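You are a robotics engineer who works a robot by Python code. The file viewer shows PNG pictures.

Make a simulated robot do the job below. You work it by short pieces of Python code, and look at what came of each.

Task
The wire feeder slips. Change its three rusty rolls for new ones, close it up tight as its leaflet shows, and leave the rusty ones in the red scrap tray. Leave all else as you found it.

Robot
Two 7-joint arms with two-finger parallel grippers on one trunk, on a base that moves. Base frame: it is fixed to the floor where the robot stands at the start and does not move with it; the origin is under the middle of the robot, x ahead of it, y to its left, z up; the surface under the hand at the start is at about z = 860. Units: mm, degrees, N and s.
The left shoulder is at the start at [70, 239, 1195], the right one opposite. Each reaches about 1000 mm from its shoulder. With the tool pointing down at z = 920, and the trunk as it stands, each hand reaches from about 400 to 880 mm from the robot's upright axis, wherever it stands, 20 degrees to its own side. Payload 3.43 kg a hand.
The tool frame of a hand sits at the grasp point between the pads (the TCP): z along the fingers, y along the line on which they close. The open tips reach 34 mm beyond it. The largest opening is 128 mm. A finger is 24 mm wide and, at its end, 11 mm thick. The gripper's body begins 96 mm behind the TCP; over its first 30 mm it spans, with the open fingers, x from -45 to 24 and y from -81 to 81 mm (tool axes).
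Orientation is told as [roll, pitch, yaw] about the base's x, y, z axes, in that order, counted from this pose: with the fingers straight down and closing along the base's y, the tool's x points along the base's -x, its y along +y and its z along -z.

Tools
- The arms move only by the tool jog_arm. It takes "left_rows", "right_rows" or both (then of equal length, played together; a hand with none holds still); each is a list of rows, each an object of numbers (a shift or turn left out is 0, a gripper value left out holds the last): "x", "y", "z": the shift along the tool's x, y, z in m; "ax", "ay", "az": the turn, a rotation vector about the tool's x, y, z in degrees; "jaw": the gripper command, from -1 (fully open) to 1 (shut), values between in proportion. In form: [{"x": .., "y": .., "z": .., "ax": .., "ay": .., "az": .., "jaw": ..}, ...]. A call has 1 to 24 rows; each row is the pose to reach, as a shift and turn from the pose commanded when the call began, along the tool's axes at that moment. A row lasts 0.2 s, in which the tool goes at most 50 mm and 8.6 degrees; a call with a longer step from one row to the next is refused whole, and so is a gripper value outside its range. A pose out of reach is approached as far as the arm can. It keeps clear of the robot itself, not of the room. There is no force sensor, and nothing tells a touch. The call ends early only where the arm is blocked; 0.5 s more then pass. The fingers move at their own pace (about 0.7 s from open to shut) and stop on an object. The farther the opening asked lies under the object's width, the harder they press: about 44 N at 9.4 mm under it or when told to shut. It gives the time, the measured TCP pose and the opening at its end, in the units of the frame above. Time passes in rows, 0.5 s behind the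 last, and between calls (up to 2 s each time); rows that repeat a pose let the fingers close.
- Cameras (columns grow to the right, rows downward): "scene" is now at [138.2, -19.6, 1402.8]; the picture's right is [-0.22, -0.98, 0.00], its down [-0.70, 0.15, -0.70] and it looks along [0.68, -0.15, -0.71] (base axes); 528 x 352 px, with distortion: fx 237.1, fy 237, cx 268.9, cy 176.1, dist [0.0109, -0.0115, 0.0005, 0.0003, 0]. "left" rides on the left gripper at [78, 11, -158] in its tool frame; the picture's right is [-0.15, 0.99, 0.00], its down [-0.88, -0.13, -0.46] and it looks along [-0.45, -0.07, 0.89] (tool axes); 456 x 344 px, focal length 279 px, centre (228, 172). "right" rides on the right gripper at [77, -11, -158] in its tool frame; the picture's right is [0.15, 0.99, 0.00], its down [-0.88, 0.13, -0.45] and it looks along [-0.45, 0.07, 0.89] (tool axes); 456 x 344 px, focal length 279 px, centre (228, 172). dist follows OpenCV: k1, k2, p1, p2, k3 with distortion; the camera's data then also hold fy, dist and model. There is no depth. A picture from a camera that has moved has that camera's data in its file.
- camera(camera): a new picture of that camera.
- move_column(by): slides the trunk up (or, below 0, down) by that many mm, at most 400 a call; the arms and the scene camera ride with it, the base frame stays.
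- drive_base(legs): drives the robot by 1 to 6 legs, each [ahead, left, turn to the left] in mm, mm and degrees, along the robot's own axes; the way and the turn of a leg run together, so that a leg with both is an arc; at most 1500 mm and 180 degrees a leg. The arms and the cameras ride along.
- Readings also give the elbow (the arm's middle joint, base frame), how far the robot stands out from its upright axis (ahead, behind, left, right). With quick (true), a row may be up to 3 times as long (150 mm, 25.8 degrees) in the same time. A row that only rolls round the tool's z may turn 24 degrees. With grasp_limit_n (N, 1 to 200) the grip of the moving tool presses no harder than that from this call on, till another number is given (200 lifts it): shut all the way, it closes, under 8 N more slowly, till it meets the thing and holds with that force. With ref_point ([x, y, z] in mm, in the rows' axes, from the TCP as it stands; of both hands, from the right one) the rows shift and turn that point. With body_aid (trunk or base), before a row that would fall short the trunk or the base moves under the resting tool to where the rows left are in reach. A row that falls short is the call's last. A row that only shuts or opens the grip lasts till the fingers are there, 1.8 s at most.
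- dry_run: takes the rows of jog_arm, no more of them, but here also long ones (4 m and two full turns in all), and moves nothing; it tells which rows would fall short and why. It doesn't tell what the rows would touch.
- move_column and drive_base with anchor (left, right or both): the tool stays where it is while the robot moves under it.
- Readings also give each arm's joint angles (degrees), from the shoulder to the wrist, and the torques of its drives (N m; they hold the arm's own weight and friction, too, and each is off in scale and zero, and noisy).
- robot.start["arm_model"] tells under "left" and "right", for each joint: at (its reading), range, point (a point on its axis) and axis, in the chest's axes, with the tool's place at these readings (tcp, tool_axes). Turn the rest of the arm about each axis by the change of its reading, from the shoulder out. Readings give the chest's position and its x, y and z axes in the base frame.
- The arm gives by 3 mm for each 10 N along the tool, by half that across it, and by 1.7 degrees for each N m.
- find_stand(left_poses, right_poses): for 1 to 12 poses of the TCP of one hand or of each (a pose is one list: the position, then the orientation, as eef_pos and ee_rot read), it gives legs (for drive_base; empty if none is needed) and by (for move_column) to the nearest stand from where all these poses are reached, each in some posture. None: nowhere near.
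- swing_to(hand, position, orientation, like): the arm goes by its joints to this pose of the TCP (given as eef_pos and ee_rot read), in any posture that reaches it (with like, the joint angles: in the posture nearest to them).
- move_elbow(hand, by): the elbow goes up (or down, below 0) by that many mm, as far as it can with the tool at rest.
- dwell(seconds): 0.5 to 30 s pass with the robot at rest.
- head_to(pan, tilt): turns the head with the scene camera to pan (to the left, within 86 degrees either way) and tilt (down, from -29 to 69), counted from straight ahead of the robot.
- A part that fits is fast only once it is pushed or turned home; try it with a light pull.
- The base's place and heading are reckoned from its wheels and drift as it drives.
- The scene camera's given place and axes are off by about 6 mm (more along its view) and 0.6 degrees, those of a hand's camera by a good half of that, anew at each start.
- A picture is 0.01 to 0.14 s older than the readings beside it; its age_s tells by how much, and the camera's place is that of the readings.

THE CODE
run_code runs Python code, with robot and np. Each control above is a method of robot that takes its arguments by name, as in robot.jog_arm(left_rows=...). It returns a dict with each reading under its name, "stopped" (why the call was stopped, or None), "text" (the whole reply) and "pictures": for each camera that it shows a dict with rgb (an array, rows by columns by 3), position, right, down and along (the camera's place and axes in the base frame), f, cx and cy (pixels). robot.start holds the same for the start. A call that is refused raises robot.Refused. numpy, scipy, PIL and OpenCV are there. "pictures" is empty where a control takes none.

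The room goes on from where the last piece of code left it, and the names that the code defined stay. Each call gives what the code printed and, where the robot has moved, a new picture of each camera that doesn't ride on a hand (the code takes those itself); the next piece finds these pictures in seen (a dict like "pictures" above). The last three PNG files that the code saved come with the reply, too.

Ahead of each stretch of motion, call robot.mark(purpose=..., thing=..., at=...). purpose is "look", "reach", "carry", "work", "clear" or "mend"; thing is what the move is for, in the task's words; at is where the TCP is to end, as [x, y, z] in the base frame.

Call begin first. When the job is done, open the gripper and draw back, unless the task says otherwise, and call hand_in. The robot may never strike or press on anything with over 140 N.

Request:
begin()

```text
The code runs in /workdir/runs/start0.
time: 0.0
left_eef_pos: [569.6, 113.4, 1126.0]
left_ee_rot: [0.0, 0.1, 0.0]
left_grip_width: 128.2
left_joint angles: [108.4, 29.8, -89.2, 101.6, -72.4, 96.3, -107.0]
left_joint torques: [22.81, 0.08, 8.65, -2.5, 0.21, 0.0, 0.06]
left_elbow: [437.5, 423.2, 1318.9]
right_eef_pos: [461.3, -360.9, 1104.2]
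right_ee_rot: [0.1, 0.0, 0.0]
right_grip_width: 127.9
right_joint angles: [-19.4, 133.9, 19.0, 122.9, -56.4, 64.2, -139.8]
right_joint torques: [14.38, 13.77, 5.53, -5.07, -0.11, -0.03, 0.0]
right_elbow: [202.2, -542.9, 1472.3]
trunk travel left (down, up): [-675.0, 265.0]
robot x, y, heading: [1.2, 2.2, 0.3]
stands out: [619.0, 299.0, 489.0, 629.0]
chest position: [3.1, -0.9, 1193.9]
chest axes: [[1.0, 0.0, -0.0036], [0.0, 1.0, 0.0008], [0.0036, -0.0008, 1.0]]
head pan, tilt: [-12.5, 45.3]
at 0 s; pictures: scene
```

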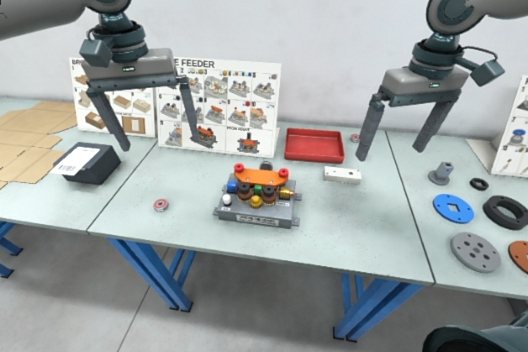

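```python
import numpy as np, cv2, json
from PIL import Image
print(robot.start.keys())
print(robot.start['arm_model'])
def save(p,name,scale=2,crop=None):
    im=p['rgb'] if isinstance(p,dict) else p
    if crop: im=im[crop[1]:crop[3],crop[0]:crop[2]]
    im=cv2.resize(np.asarray(im).astype(np.uint8),None,fx=scale,fy=scale,interpolation=cv2.INTER_CUBIC)
    Image.fromarray(im).save(name)
s0=robot.camera(camera='scene')['pictures']['scene']
l0=robot.camera(camera='left')['pictures']['left']
r0=robot.camera(camera='right')['pictures']['right']
print({k:v for k,v in s0.items() if k!='rgb'})
save(s0,'s.png',4,(130,40,400,250)); save(l0,'l.png',2.5); save(r0,'r.png',2.5)
```

```text
dict_keys(['stopped', 'text', 'time', 'left_eef_pos', 'left_ee_rot', 'left_grip_width', 'left_joint angles', 'left_joint torques', 'left_elbow', 'right_eef_pos', 'right_ee_rot', 'right_grip_width', 'right_joint angles', 'right_joint torques', 'right_elbow', 'trunk travel left (down, up)', 'robot x, y, heading', 'stands out', 'chest position', 'chest axes', 'head pan, tilt', 'pictures', 'arm_model'])
{'left': {'at': [108.4, 29.75, -89.19, 101.6, -72.45, 96.34, -107.03], 'range': [[-66.0, 170.0], [-23.0, 147.0], [-147.0, 147.0], [2.0, 144.0], [-164.0, 164.0], [-115.0, 115.0], [-172.0, 172.0]], 'point': [[65.7, 164.2, 0.5], [65.7, 240.4, 0.4], [171.4, 304.2, 36.0], [433.3, 424.7, 124.6], [494.0, 332.6, 146.8], [560.6, 115.1, 172.7], [561.0, 115.1, 117.7]], 'axis': [[0.0, -1.0, 0.0008], [-0.3191, 0.0007, 0.9477], [-0.8228, -0.4965, -0.2767], [0.3258, -0.0131, -0.9454], [-0.2909, 0.95, -0.1134], [0.956, 0.2934, 0.0064], [-0.007, 0.001, 1.0]], 'slides': [False, False, False, False, False, False, False], 'tcp': [562.2, 114.9, -63.3], 'tool_axes': [[-1.0, -0.0007, -0.007], [-0.0007, 1.0, -0.001], [0.007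, -0.001, -1.0]]}, 'right': {'at': [-19.38, 133.93, 19.03, 122.92, -56.45, 64.19, -139.8], 'range': [[-66.0, 170.0], [-23.0, 147.0], [-147.0, 147.0], [2.0, 144.0], [-164.0, 164.0], [-115.0, 115.0], [-172.0, 172.0]], 'point': [[65.7, -162.4, 0.7], [65.7, -238.5, 0.8], [94.9, -331.0, 85.1], [194.9, -539.4, 278.9], [292.7, -492.6, 248.8], [450.8, -359.6, 150.2], [451.1, -359.6, 95.2]], 'axis': [[0.0, -1.0, 0.0008], [-0.9446, 0.0003, 0.3283], [0.2278, -0.7197, 0.6558], [-0.0844, 0.6564, 0.7497], [0.6905, 0.581, -0.431], [-0.6454, 0.7639, -0.0043], [0.0064, -0.0001, -1.0]], 'slides': [False, False, False, False, False, False, False], 'tcp': [452.3, -359.6, -85.8], 'tool_axes': [[-1.0, 0.0, -0.0064], [0.0, 1.0, -0.0001], [0.0064, -0.0001, -1.0]]}}
{'position': array([ 138.2,  -19.6, 1402.8]), 'right': array([-0.2171, -0.9762,  0.    ]), 'down': array([-0.696 ,  0.1548, -0.7011]), 'along': array([ 0.6844, -0.1522, -0.713 ]), 'f': 237.1, 'cx': 268.9, 'cy': 176.1, 'fy': 237.0, 'dist': array([ 0.0109, -0.0115,  0.0005,  0.0003,  0.    ]), 'model': 'radial', 'age_s': 0.038}
at 0 s; pictures: s.png, l.png, r.png
```

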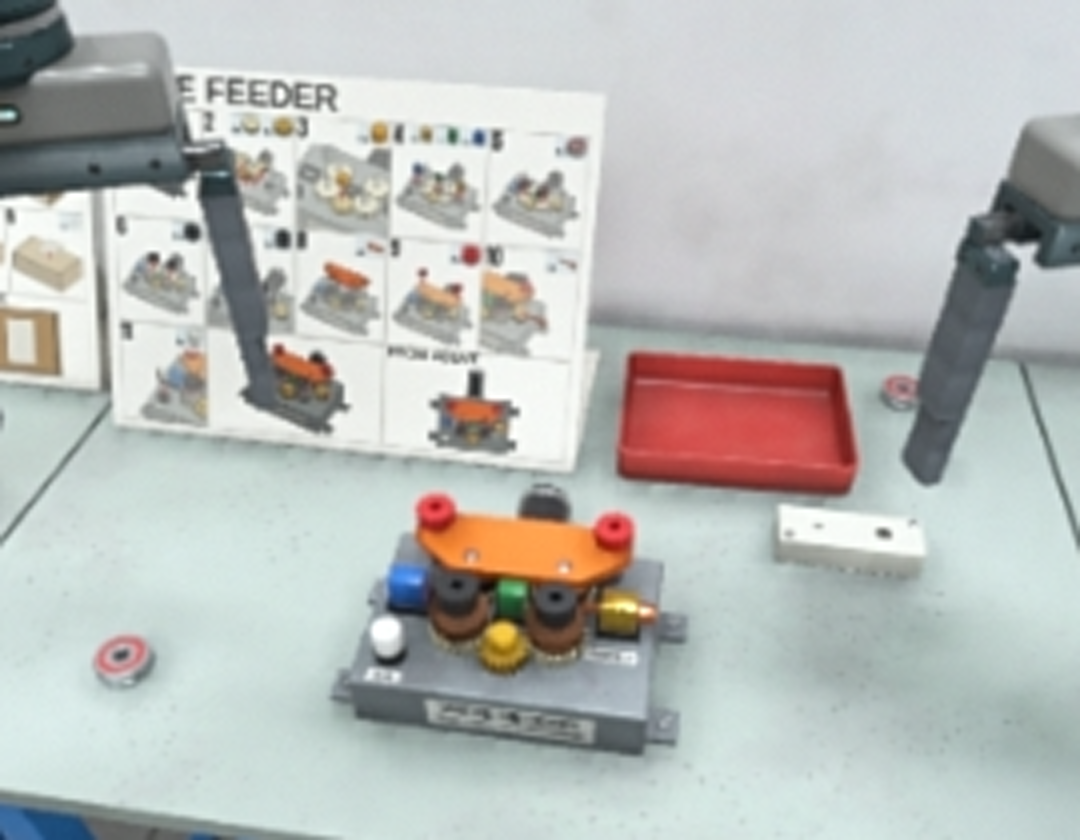

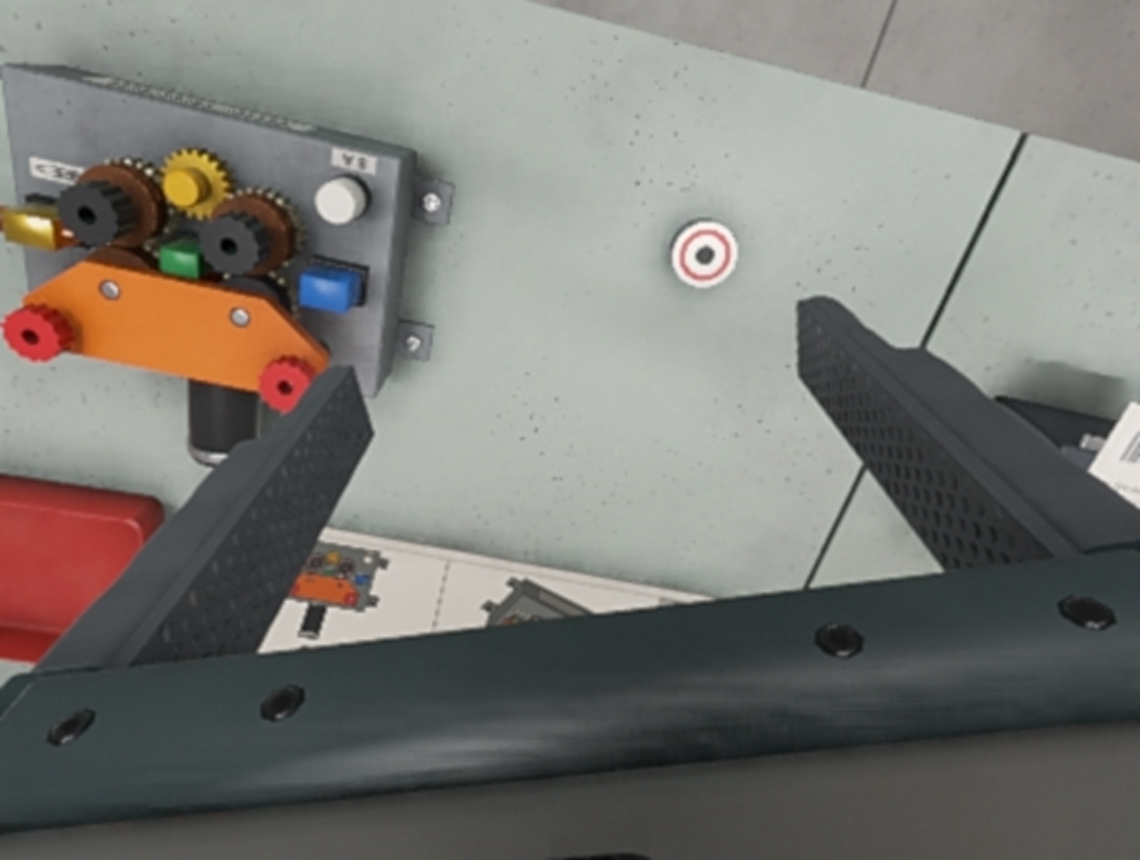

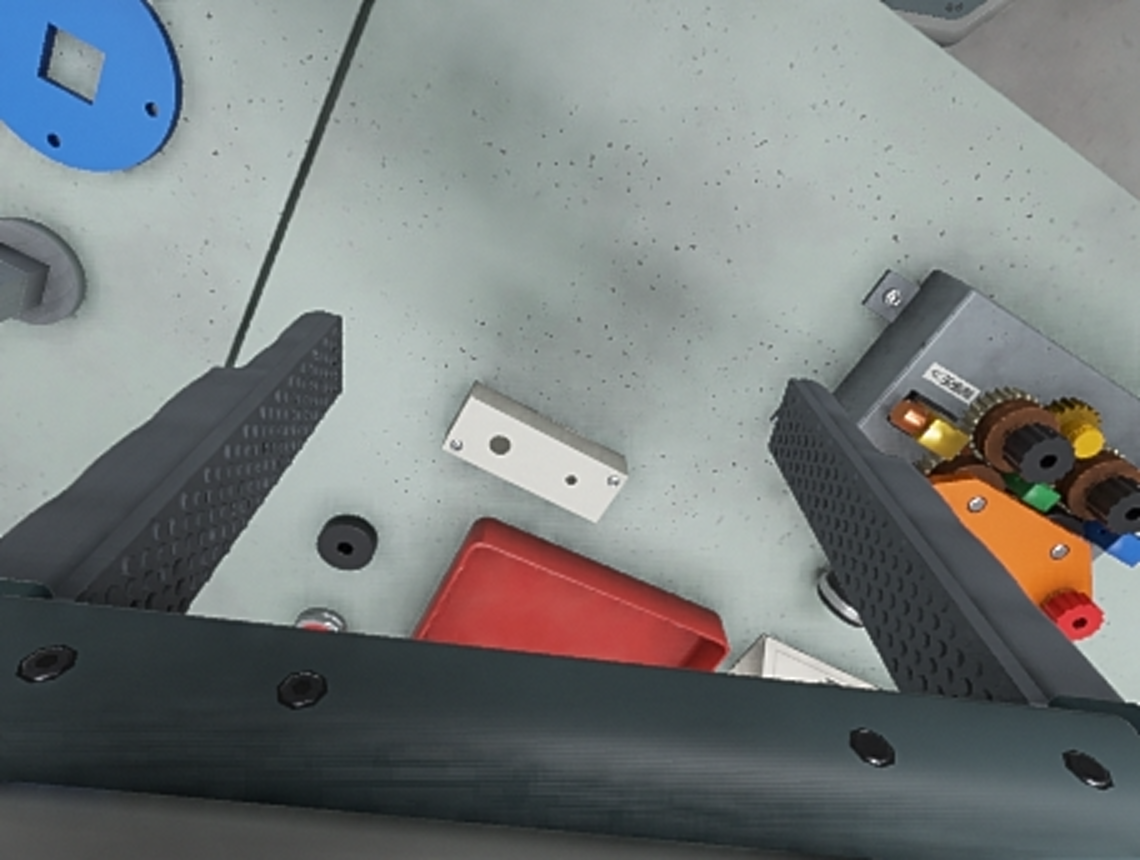

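```python
from scipy.spatial.transform import Rotation as Rot
R0=np.diag([-1.,1,-1])
def Rof(rpy): return Rot.from_euler('xyz',rpy,degrees=True).as_matrix()@R0
def rpyof(R): return Rot.from_matrix(R@R0.T).as_euler('xyz',degrees=True)
def ray(p,u,v):
    x=(u-p['cx'])/p['f']; y=(v-p['cy'])/p.get('fy',p['f'])
    if p.get('dist') is not None:
        K=np.array([[p['f'],0,p['cx']],[0,p.get('fy',p['f']),p['cy']],[0,0,1]])
        x,y=cv2.undistortPoints(np.array([[[u,v]]],float),K,np.array(p['dist']))[0,0]
    d=np.array(p['along'])+x*np.array(p['right'])+y*np.array(p['down'])
    return np.array(p['position'],float),d/np.linalg.norm(d)
def atz(p,u,v,z):
    o,d=ray(p,u,v); return o+d*(z-o[2])/d[2]
def proj(p,X):
    X=np.atleast_2d(X)-np.array(p['position'])
    c=np.stack([X@np.array(p['right']),X@np.array(p['down']),X@np.array(p['along'])],1)
    K=np.array([[p['f'],0,p['cx']],[0,p.get('fy',p['f']),p['cy']],[0,0,1]])
    d=np.array(p['dist']) if p.get('dist') is not None else np.zeros(5)
    return cv2.projectPoints(c,np.zeros(3),np.zeros(3),K,d)[0][:,0]
def tri(obs):
    A=np.zeros((3,3));b=np.zeros(3);rs=[]
    for p,u,v in obs:
        o,d=ray(p,u,v);M=np.eye(3)-np.outer(d,d);A+=M;b+=M@o;rs.append((o,M))
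    X=np.linalg.solve(A,b)
    return X.round(1),[round(float(np.linalg.norm(M@(X-o))),1) for o,M in rs]
def S(x,y): return (s0,130+(x+.5)/4-.5,40+(y+.5)/4-.5)
def L(x,y): return (l0,(x+.5)/2.5-.5,(y+.5)/2.5-.5)
def Rr(x,y): return (r0,(x+.5)/2.5-.5,(y+.5)/2.5-.5)
print('redL',tri([S(436,509),L(285,386),Rr(1080,623)]))
print('redR',tri([S(614,528),L(31,337)]))
print('blkL',tri([S(457,585),L(228,245),Rr(1132,514)]))
print('blkR',tri([S(555,599),L(86,214),Rr(1048,462)]))
print('newL',tri([S(122,655),L(705,255)]))
print('hole',tri([S(884,533),Rr(500,445)]))
print('hole2',tri([S(819,526),Rr(571,480)]))
print('foot',tri([S(341,686),L(431,203)]),tri([S(663,724),Rr(893,297)]))
for n,a in dict(lfBL=S(112,425),lfBR=S(575,470),trayFL=S(620,478),trayFR=S(850,493),newR=S(900,392),blk=Rr(345,545),newR2=Rr(320,625)).items(): print(n,atz(*a,860).round())
print(l0['position'],r0['position'])
def avg(cam,n=6):
    ps=[robot.camera(camera=cam)['pictures'][cam] for i in range(n)]
    p=dict(ps[0]);p['rgb']=np.mean([q['rgb'].astype(float) for q in ps],0);return p
sa=avg('scene')
save(sa,'s.png',8,(150,50,290,165))
save(sa,'s2.png',2.5)
```

```text
redL (array([616.9, -41.2, 956.1]), [2.0, 2.9, 1.3])
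redR (array([ 570.3, -153.8,  959.4]), [1.5, 1.5])
blkL (array([544.9, -45.4, 953.3]), [3.3, 3.4, 1.8])
blkR (array([ 521.3, -104.3,  953. ]), [2.4, 2.6, 1.5])
newL (array([598. , 186.9, 883.9]), [2.1, 2.1])
hole (array([ 596.9, -385.7,  878. ]), [2.8, 2.8])
hole2 (array([ 614.5, -338.2,  879.3]), [2.3, 2.3])
foot (array([547. ,  39.6, 874.7]), [1.1, 1.1]) (array([ 472.3, -168.3,  864.9]), [2.9, 2.9])
lfBL [900. 229. 860.]
lfBR [ 746. -171.  860.]
trayFL [ 728. -206.  860.]
trayFR [ 667. -392.  860.]
newR [ 789. -499.  860.]
blk [ 700. -488.  860.]
newR2 [ 778. -507.  860.]
[ 493.8  125.5 1284.5] [ 382.8 -373.1 1263. ]
at 0 s; pictures: s.png, s2.png
```

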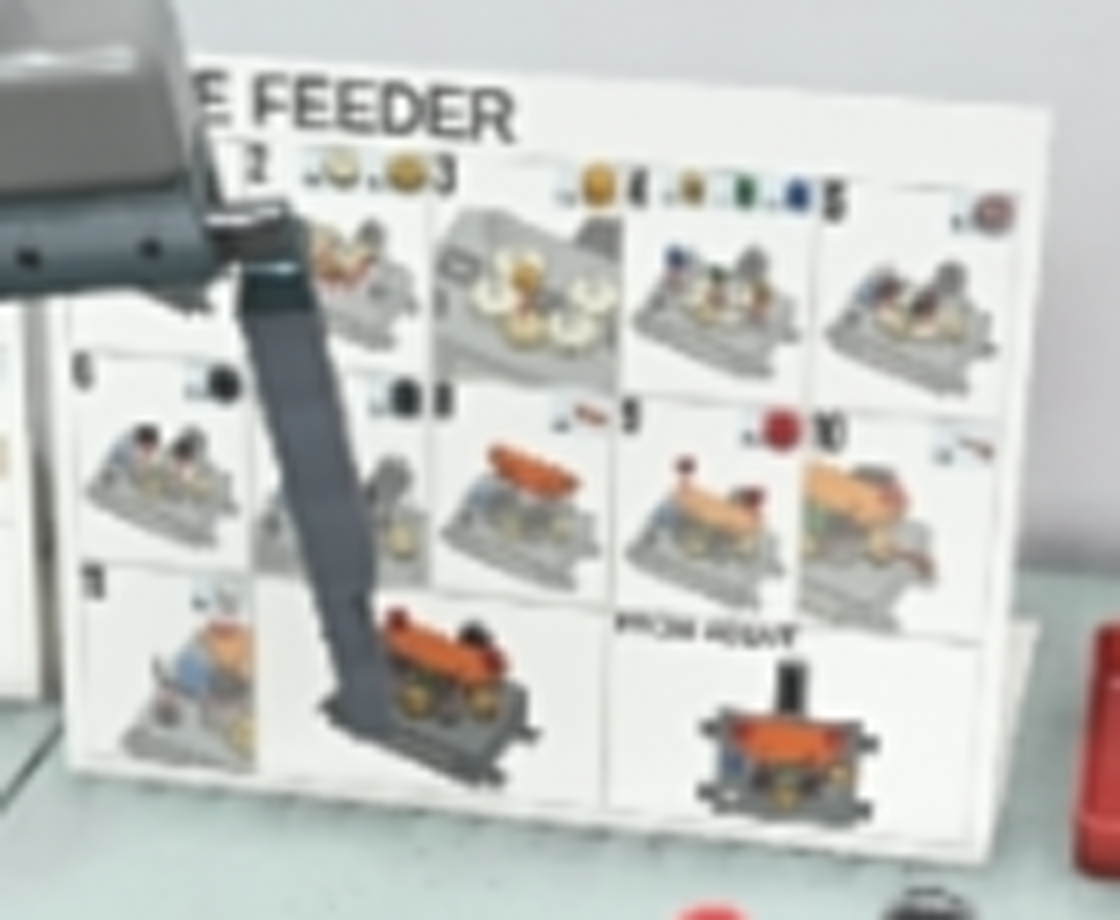

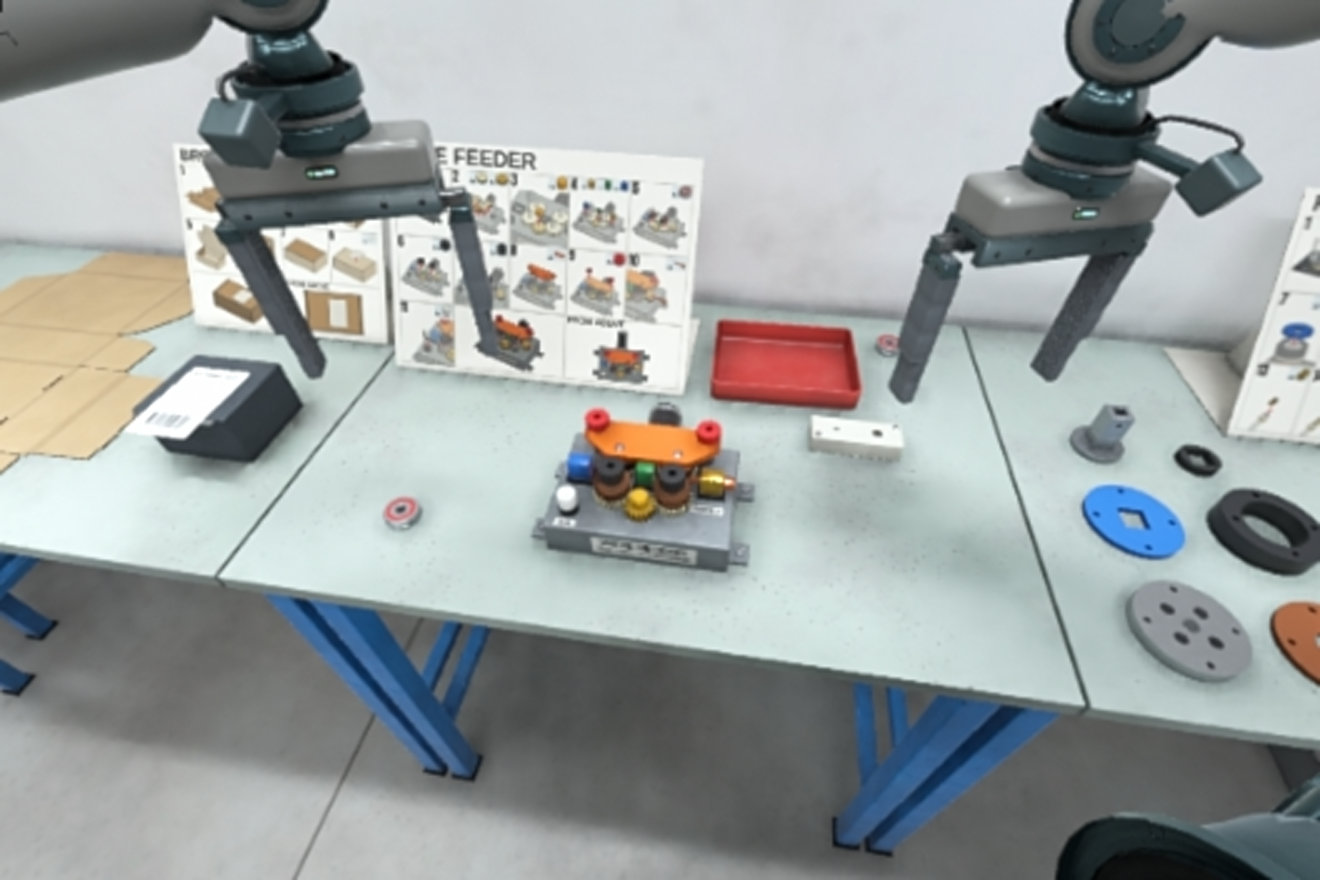

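```python
from scipy.spatial.transform import Slerp
last=robot.start
cmd={h:[np.array(last[h+'_eef_pos'],float),Rof(last[h+'_ee_rot'])] for h in('left','right')}
jawc={'left':-1.,'right':-1.}
def jw(w): return float(np.clip(1-2*w/128.,-1,1))
def meas(h): return np.array(last[h+'_eef_pos'],float),Rof(last[h+'_ee_rot'])
def torows(h,poses):
    p0,Ra=cmd[h];rows=[]
    for p,R,j in poses:
        d=Ra.T@(np.array(p)-p0)/1000; rv=Rot.from_matrix(Ra.T@R).as_rotvec(degrees=True)
        r=dict(x=float(d[0]),y=float(d[1]),z=float(d[2]),ax=float(rv[0]),ay=float(rv[1]),az=float(rv[2]))
        if j is not None:r['jaw']=float(j)
        rows.append(r)
    return rows
def seg(a,b,step=40,astep=7.5,ease=True,n=None):
    (p0,Ra,j0),(p1,Rb,j1)=a,b
    p0=np.array(p0,float);p1=np.array(p1,float)
    rv=Rot.from_matrix(Ra.T@Rb).as_rotvec()
    m=max(np.linalg.norm(p1-p0)/step,np.degrees(np.linalg.norm(rv))/astep)
    if n is None:n=max(1,int(np.ceil(m+(1 if ease and m>1.5 else 0))))
    w=np.ones(n)
    if ease and n>2:w[0]=w[-1]=.5
    t=np.cumsum(w)/w.sum()
    return [(p0+(p1-p0)*s,Ra@Rot.from_rotvec(rv*s).as_matrix(),None if j1 is None else j0+(j1-j0)*s) for s in t]
def cur(h): return (cmd[h][0].copy(),cmd[h][1].copy(),jawc[h])
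def show(h):
    print(h,'t',last['time'],'pos',last[h+'_eef_pos'],'rot',last[h+'_ee_rot'],'w',last[h+'_grip_width'],'cmd',cmd[h][0].round(1),rpyof(cmd[h][1]).round(1),'q',last[h+'_joint angles'],'tq',last[h+'_joint torques'],'stop',last['stopped'])
def play(left=None,right=None,quiet=False,**kw):
    global last
    P={h:list(v) for h,v in(('left',left),('right',right)) if v}
    n=max(len(v) for v in P.values())
    for h in P: P[h]+= [P[h][-1]]*(n-len(P[h]))
    for i in range(0,n,24):
        last=robot.jog_arm(**{h+'_rows':torows(h,P[h][i:i+24]) for h in P},**kw)
        for h in P:
            e=P[h][i:i+24]
            cmd[h]=[np.array(e[-1][0],float),e[-1][1].copy()]
            for q in e:
                if q[2] is not None:jawc[h]=q[2]
        if last['stopped']:
            print('STOPPED',last['text'])
            for h in P: cmd[h]=list(meas(h))
            break
    if not quiet:
        for h in P:show(h)
    return last['stopped']
def dry(h,poses):
    r=robot.dry_run(**{h+'_rows':torows(h,poses)});print(r['text'])
tgt=([725,68,1060],Rof([0,-55,-21]),-1)
ps=seg(cur('left'),tgt)
dry('left',ps)
```

```text
every row is in reach
at 0 s; pictures: scene
```

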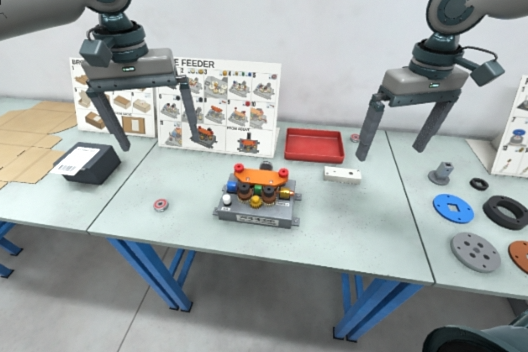

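```python
robot.mark(purpose='look',thing='leaflet',at=[725,68,1060])
play(left=ps)
l1=avg('left',5)
Image.fromarray(cv2.resize(l1['rgb'][::-1,::-1].astype(np.uint8),None,fx=3,fy=3,interpolation=cv2.INTER_CUBIC)).save('l.png')
```

```text
left t 3.1 pos [725.3, 69.1, 1060.5] rot [-0.1, -55.0, -21.0] w 128.2 cmd [ 725.   68. 1060.] [ -0. -55. -21.] q [93.6, 35.4, -94.0, 113.5, -139.5, 61.5, -107.9] tq [23.78, 0.97, 10.0, -0.35, -0.61, -0.23, -0.01] stop None
at 3 s; pictures: scene, l.png
```

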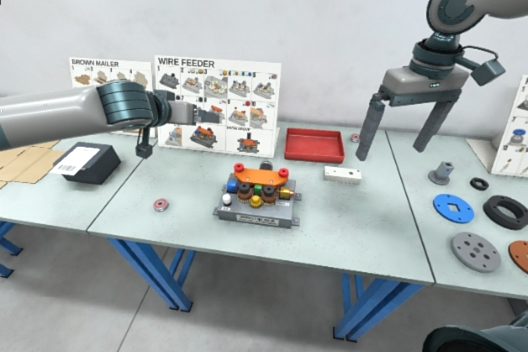

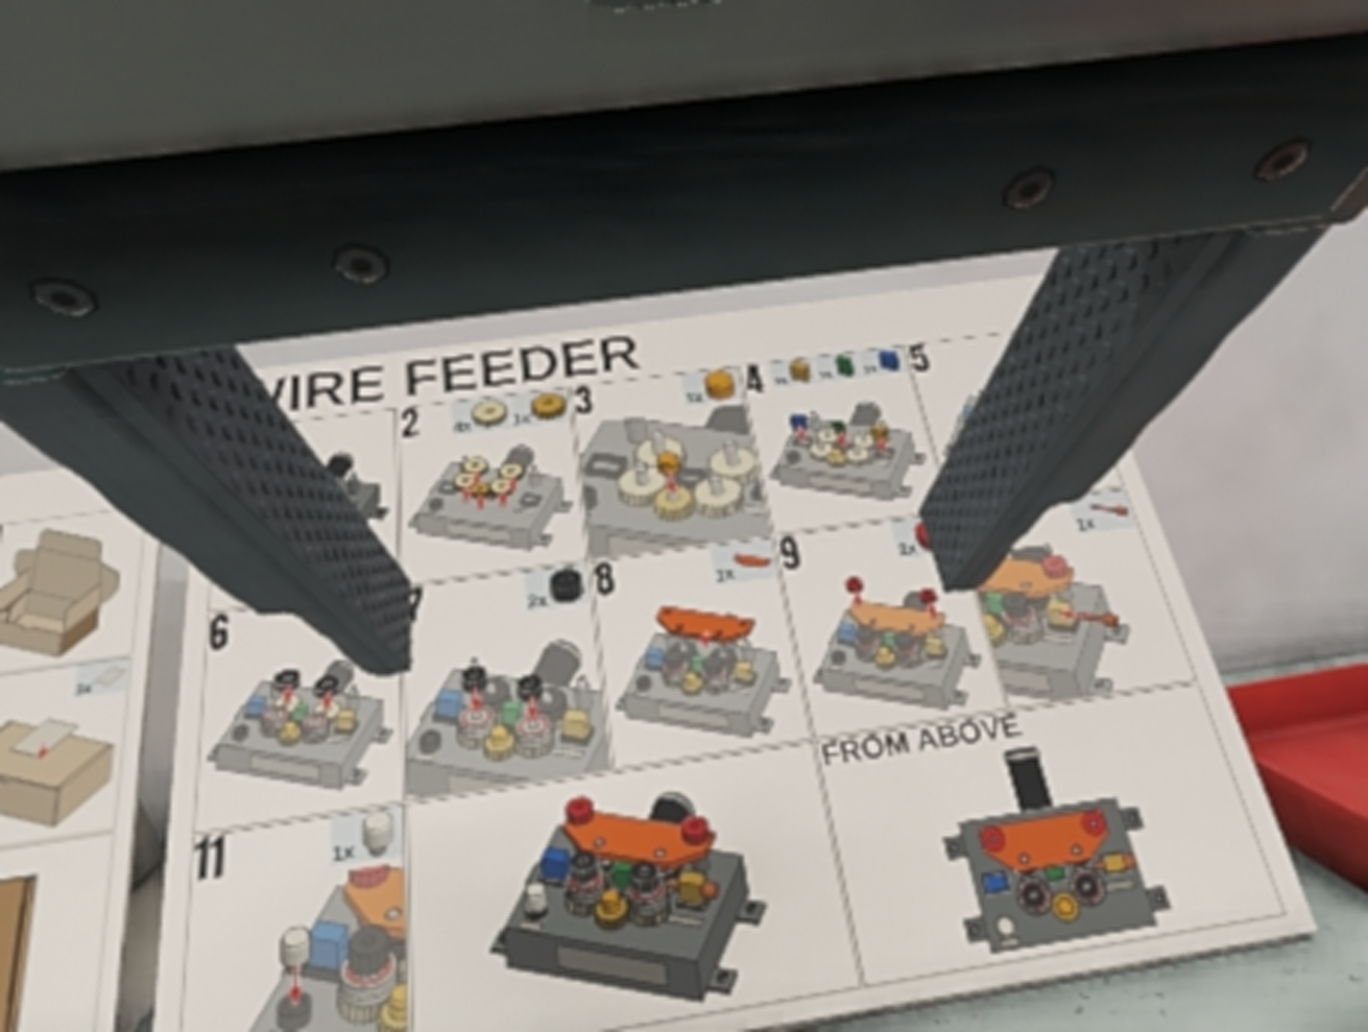

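```python
l1=avg('left',12)
im=l1['rgb'][::-1,::-1]
save(im,'a.png',8,(60,185,215,280)); save(im,'b.png',8,(195,170,385,255)); save(im,'c.png',6,(155,235,405,340))
```

```text
at 3 s; pictures: a.png, b.png, c.png
```

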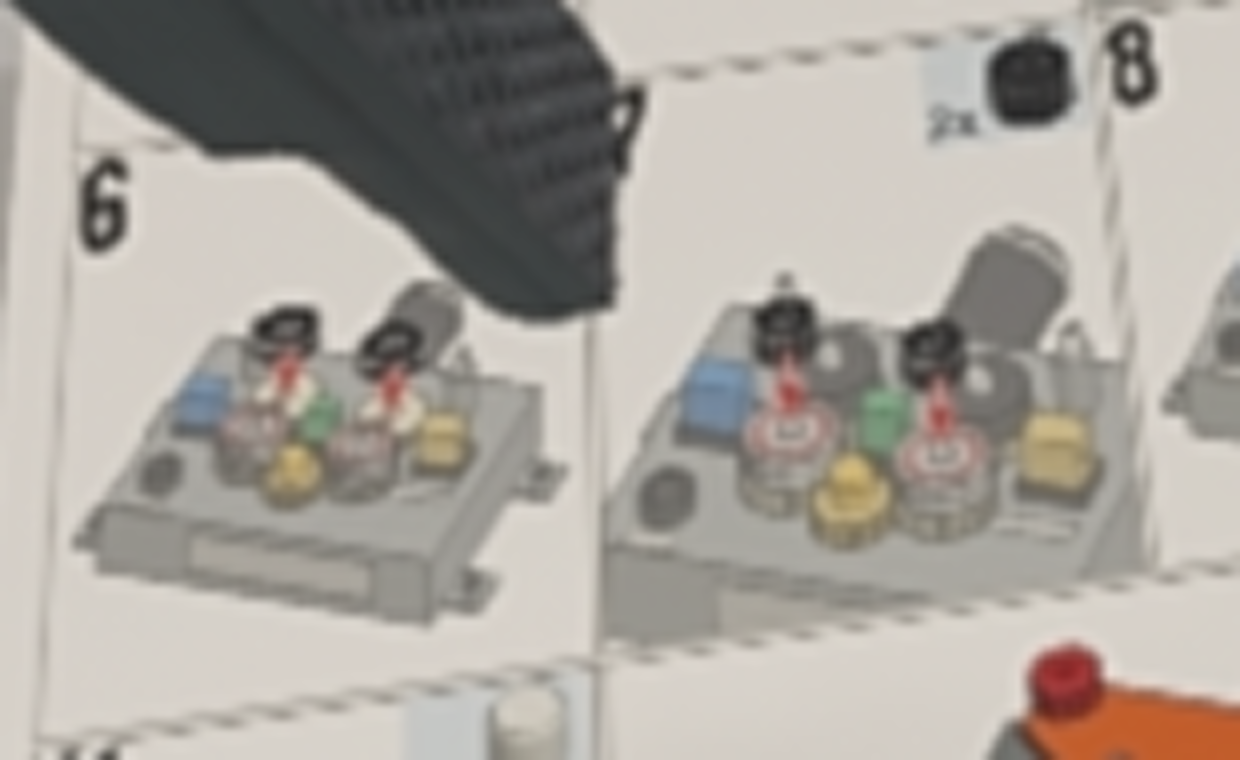

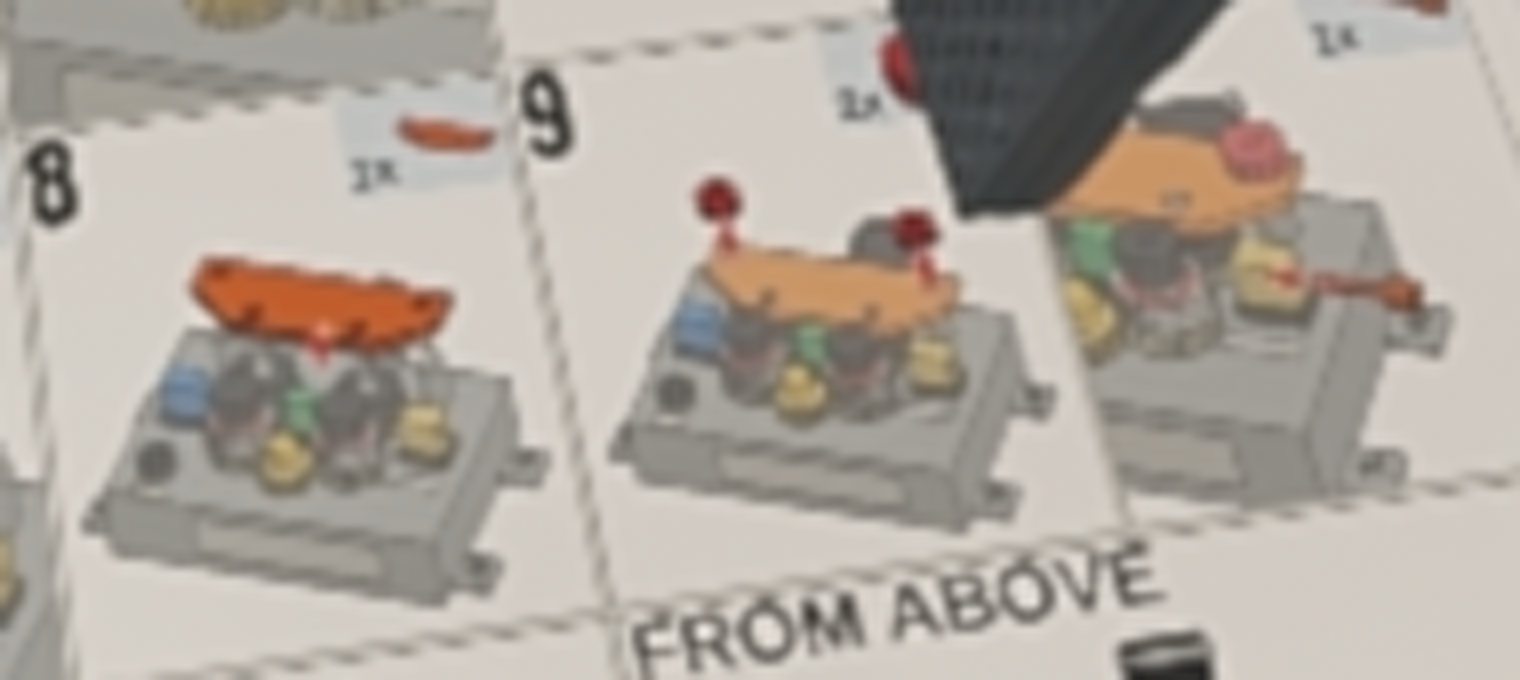

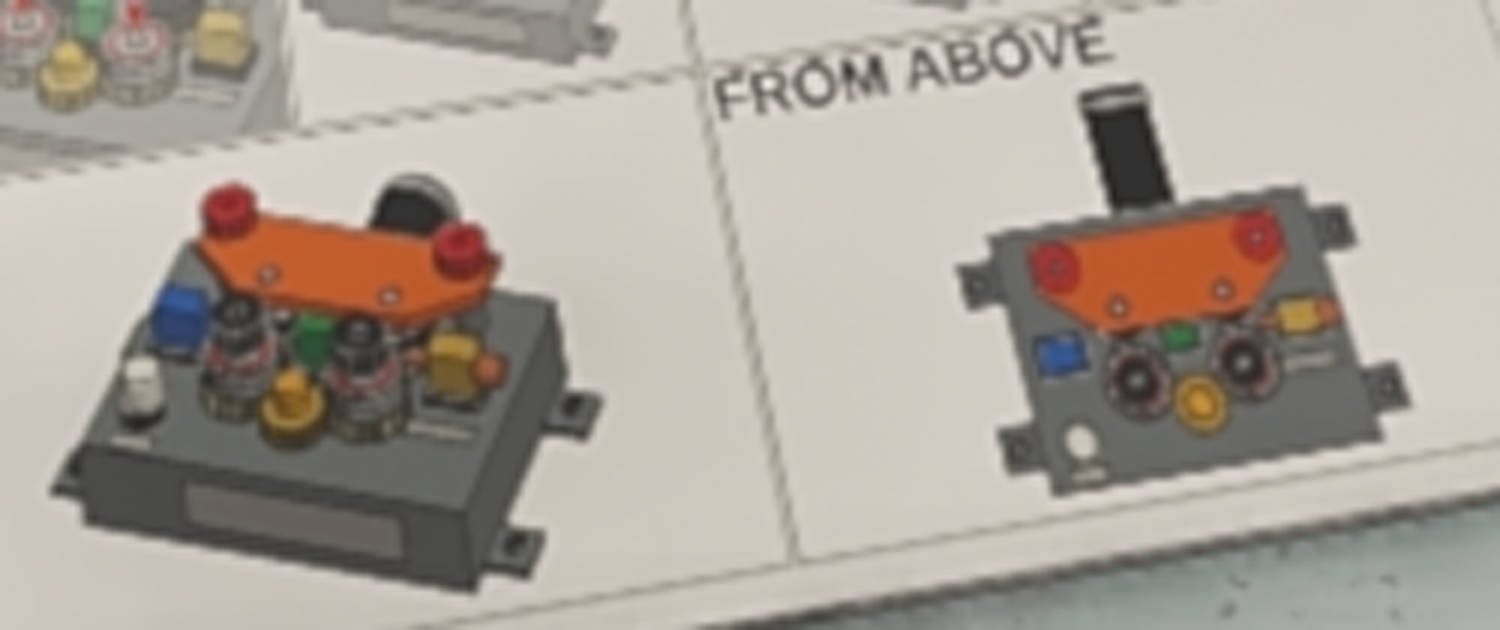

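```python
PICS={}
def snap(h,name,n=4):
    global last
    rs=[robot.camera(camera=h) for i in range(n)]
    p=dict(rs[-1]['pictures'][h]);p['rgb']=np.mean([q['pictures'][h]['rgb'].astype(float) for q in rs],0)
    if h!='scene':
        src=rs[-1] if h+'_eef_pos' in rs[-1] else last
        p['tcp']=np.array(src[h+'_eef_pos'],float);p['R']=Rof(src[h+'_ee_rot']);p['cmd']=cur(h);p['w']=src[h+'_grip_width']
    p['cam']=h
    PICS[name]=p;return p
def view(p,name,scale=3,crop=None,gamma=1.0,grid=True,pts=None):
    im=np.clip(p['rgb'],0,255)
    if crop is None:crop=(0,0,im.shape[1],im.shape[0])
    im=im[crop[1]:crop[3],crop[0]:crop[2]]
    im=(255*(im/255.)**gamma).astype(np.float32)
    im=np.clip(cv2.resize(im,None,fx=scale,fy=scale,interpolation=cv2.INTER_CUBIC),0,255).astype(np.uint8).copy()
    if grid:
        st=10 if scale>=5 else 20
        for u in range((crop[0]//st+1)*st,crop[2],st):
            x=int((u-crop[0]+.5)*scale);cv2.line(im,(x,0),(x,8),(0,255,255),1);cv2.putText(im,str(u),(x-12,20),0,.38,(255,0,255),1)
        for v in range((crop[1]//st+1)*st,crop[3],st):
            y=int((v-crop[1]+.5)*scale);cv2.line(im,(0,y),(8,y),(0,255,255),1);cv2.putText(im,str(v),(10,y+4),0,.38,(255,0,255),1)
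    if pts is not None:
        for u,v in pts:
            if abs(u)<2000 and abs(v)<2000: cv2.circle(im,(int(round((u-crop[0]+.5)*scale-.5)),int(round((v-crop[1]+.5)*scale-.5))),1,(0,255,0),-1)
    if name:Image.fromarray(im).save(name)
    return im
robot.mark(purpose='reach',thing='left red knob',at=[617,-41,980])
ps=seg(cur('left'),([612,-39,1050],Rof([0,0,-22]),jw(60)))
play(left=ps)
p=snap('left','L2');view(p,'l.png',3)
print({k:v for k,v in p.items() if k!='rgb'})
```

```text
left t 5.5 pos [612.0, -38.8, 1052.4] rot [0.0, -0.1, -22.1] w 60.1 cmd [ 612.  -39. 1050.] [  0.  -0. -22.] q [101.4, 9.8, -91.8, 85.0, -79.1, 90.9, -126.9] tq [25.16, 2.16, 9.04, -1.17, 0.1, 0.03, 0.0] stop None
{'position': array([ 544.3,    2.6, 1208.9]), 'right': array([ 5.074e-01,  8.617e-01, -4.000e-04]), 'down': array([ 0.7662, -0.451 ,  0.4576]), 'along': array([ 0.3942, -0.2325, -0.8891]), 'f': 278.8, 'cx': 228.0, 'cy': 172.0, 'age_s': 0.048, 'tcp': array([ 612. ,  -38.8, 1052.4]), 'R': array([[-9.26527220e-01,  3.76224263e-01,  1.61709670e-03],
       [ 3.76223690e-01,  9.26528631e-01, -6.56634878e-04],
       [-1.74532837e-03,  0.00000000e+00, -9.99998477e-01]]), 'cmd': (array([ 612.,  -39., 1050.]), array([[-9.27183855e-01,  3.74606593e-01,  1.02472436e-16],
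       [ 3.74606593e-01,  9.27183855e-01, -7.16686189e-17],
       [-1.63071090e-16,  3.18491045e-17, -1.00000000e+00]]), np.float64(0.0625)), 'w': 60.1, 'cam': 'left'}
at 5 s; pictures: scene, l.png
```

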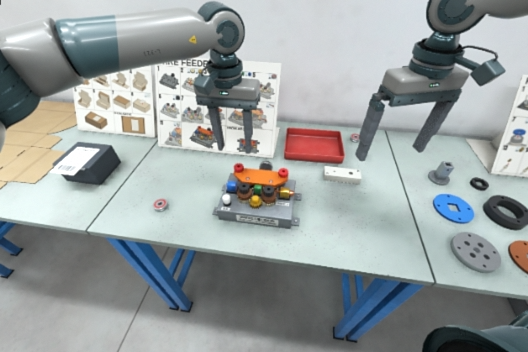

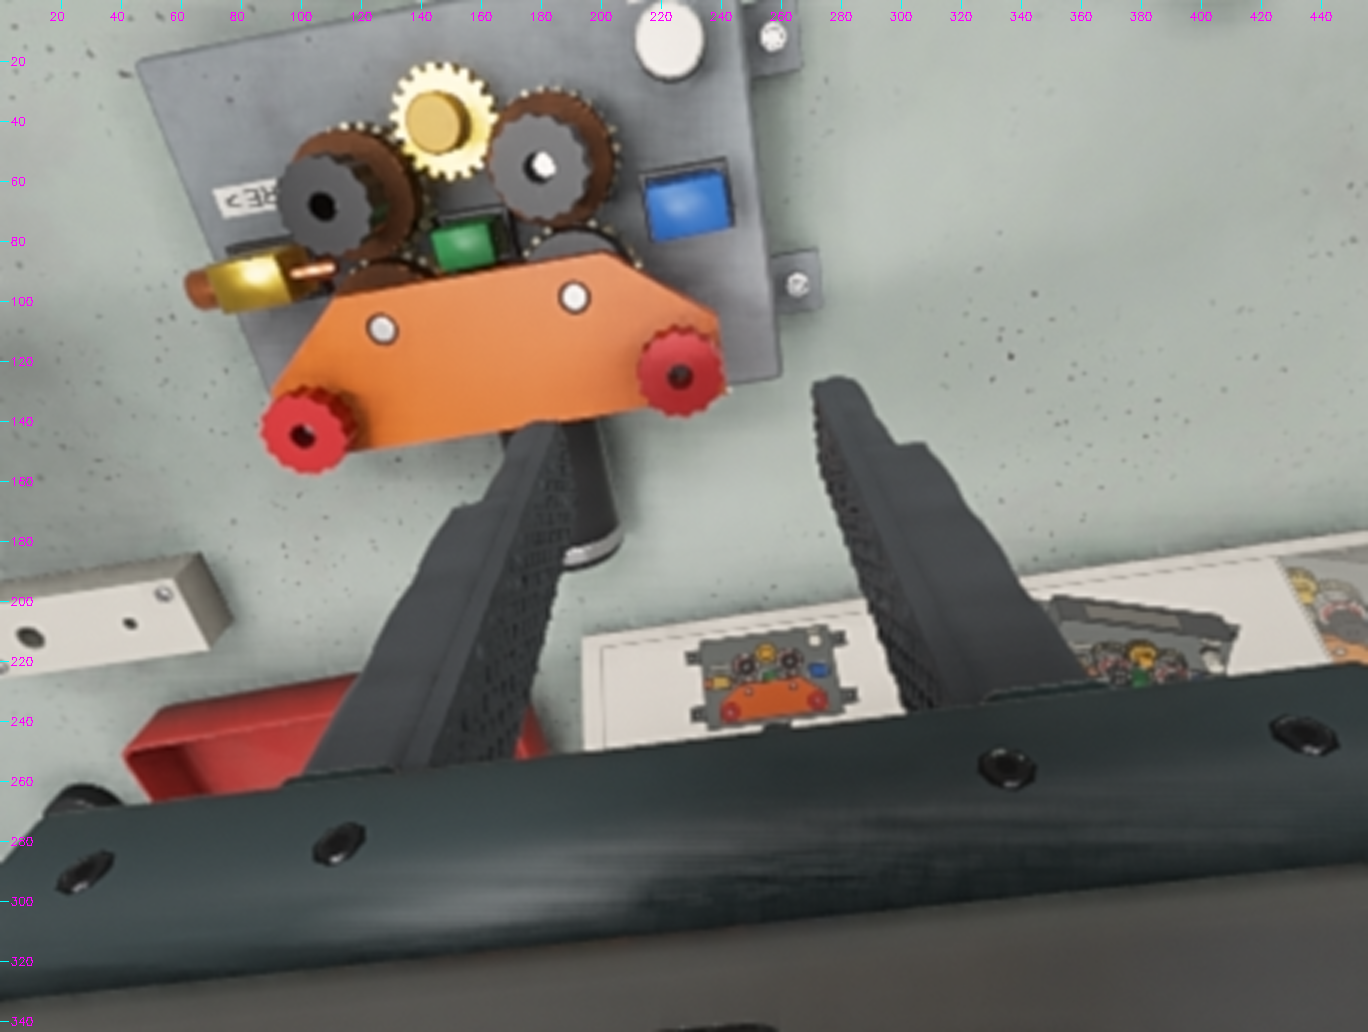

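```python
l0['cam']='left';l0['tcp']=np.array(robot.start['left_eef_pos']);l0['R']=Rof(robot.start['left_ee_rot']);l0['rgb']=l0['rgb'].astype(float);PICS['L0']=l0
r0['cam']='right';r0['tcp']=np.array(robot.start['right_eef_pos']);r0['R']=Rof(robot.start['right_ee_rot']);r0['rgb']=r0['rgb'].astype(float);PICS['R0']=r0
sa['cam']='scene';PICS['S0']=sa
for n in('L0','L2','R0'):
    p=PICS[n];print(n,p['R'].T@(p['position']-p['tcp']),(p['R'].T@np.stack([p['right'],p['down'],p['along']],1)).T.round(4).tolist())
view(PICS['L2'],'a.png',6,(50,0,285,170),gamma=.8)
view(PICS['L0'],'b.png',7,(0,20,190,190),gamma=.8)
view(PICS['L0'],'c.png',16,(260,80,305,125),gamma=1)
```

```text
L0 [  76.0765191   12.1       -158.3674627] [[-0.1461, 0.9893, -0.0025], [-0.8787, -0.1309, -0.4591], [-0.4546, -0.0648, 0.8884]]
L2 [  78.02840965   12.8879027  -156.63642377] [[-0.1459, 0.9893, 0.0007], [-0.8804, -0.1296, -0.4561], [-0.4512, -0.0671, 0.8899]]
R0 [  78.5         -11.92282327 -158.82105114] [[0.1466, 0.9892, 0.0021], [-0.8808, 0.1314, -0.455], [-0.4503, 0.0648, 0.8905]]
at 5 s; pictures: a.png, b.png, c.png
```

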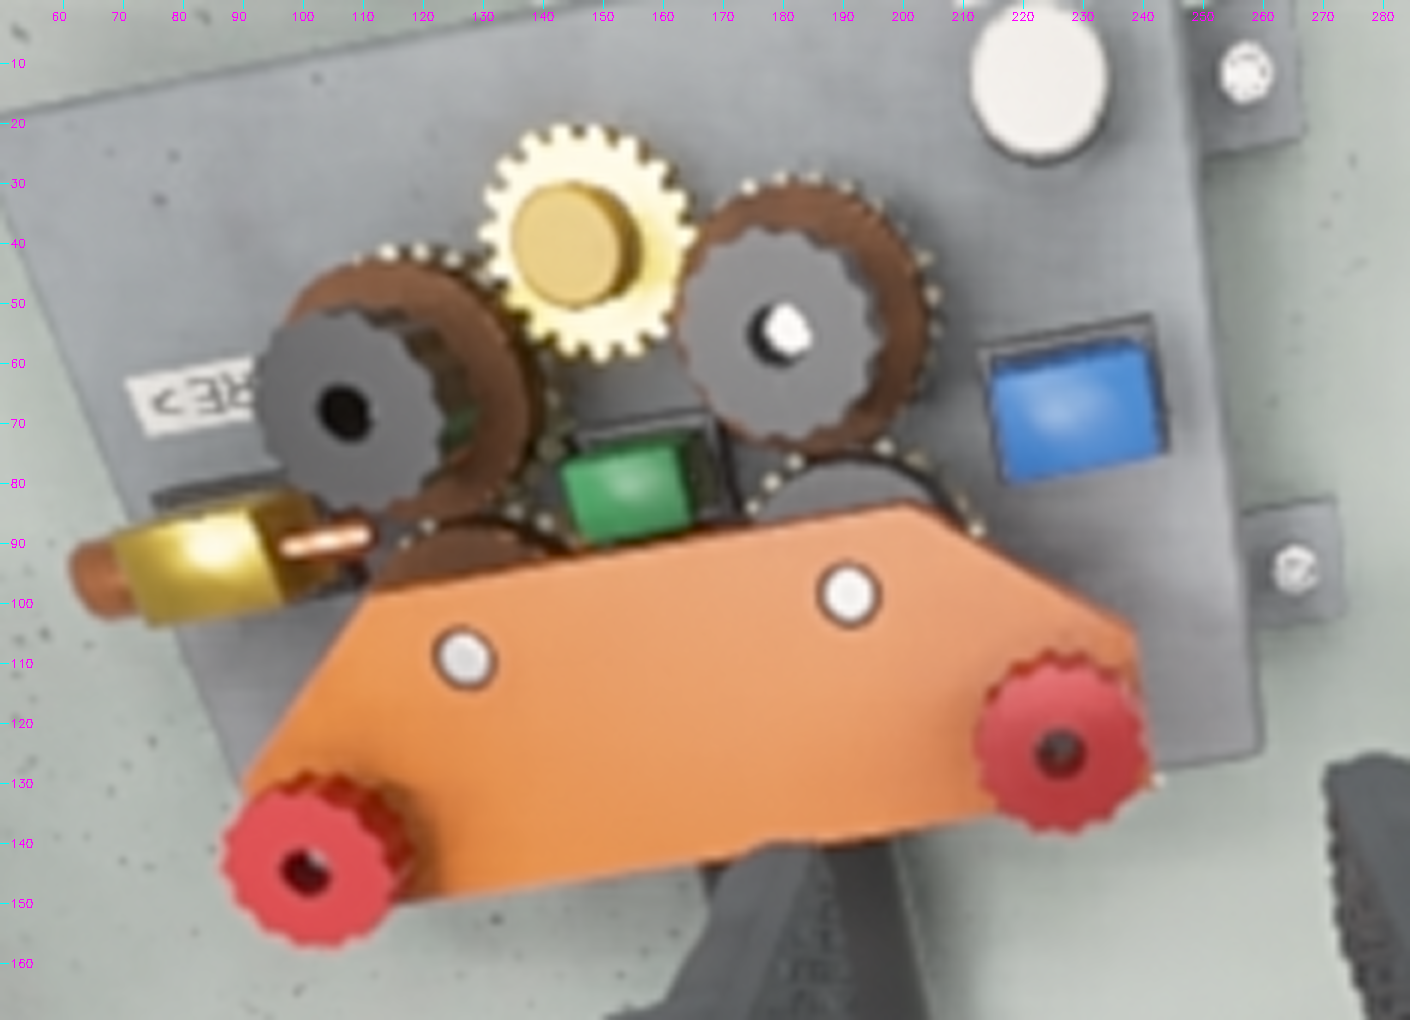

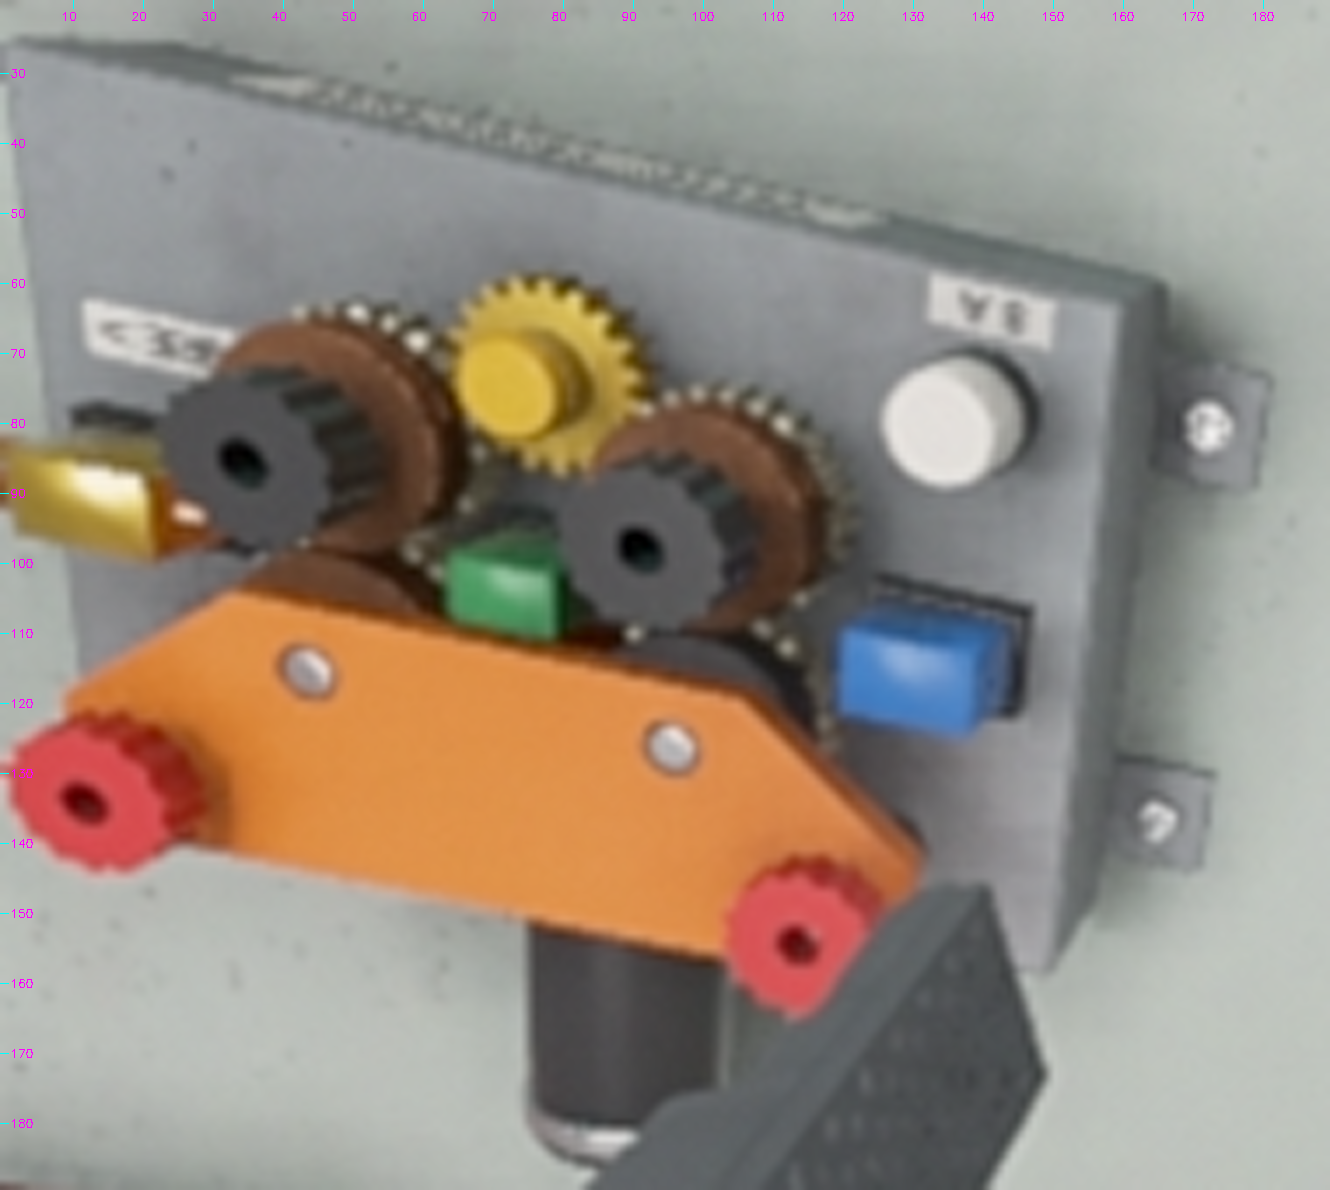

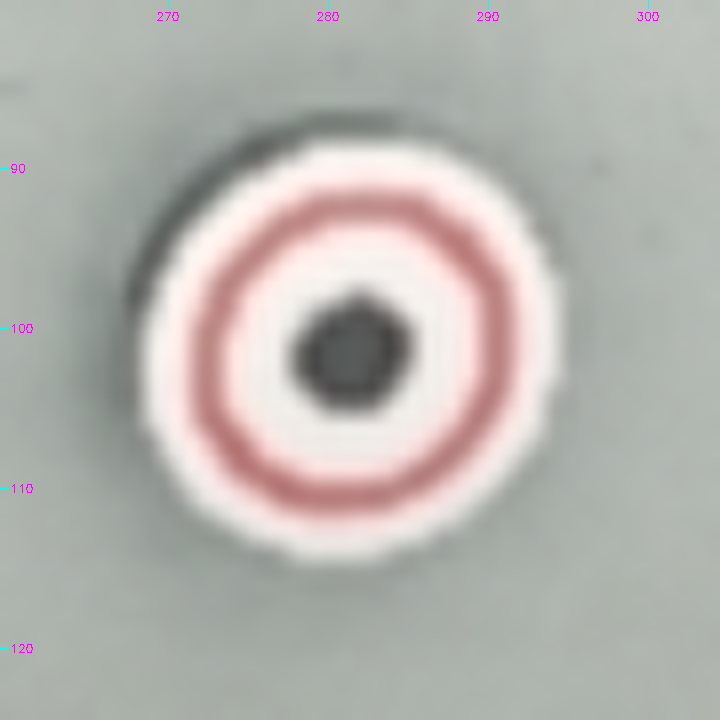

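```python
r0=snap('right','R0',8)
view(PICS['R0'],'a.png',8,(325,95,456,265),gamma=.8)
s1=snap('scene','S1',10)
view(s1,'b.png',12,(205,150,310,235),gamma=.8)
view(r0,'c.png',7,(105,140,300,270),gamma=.9)
```

```text
at 5 s; pictures: a.png, b.png, c.png
```

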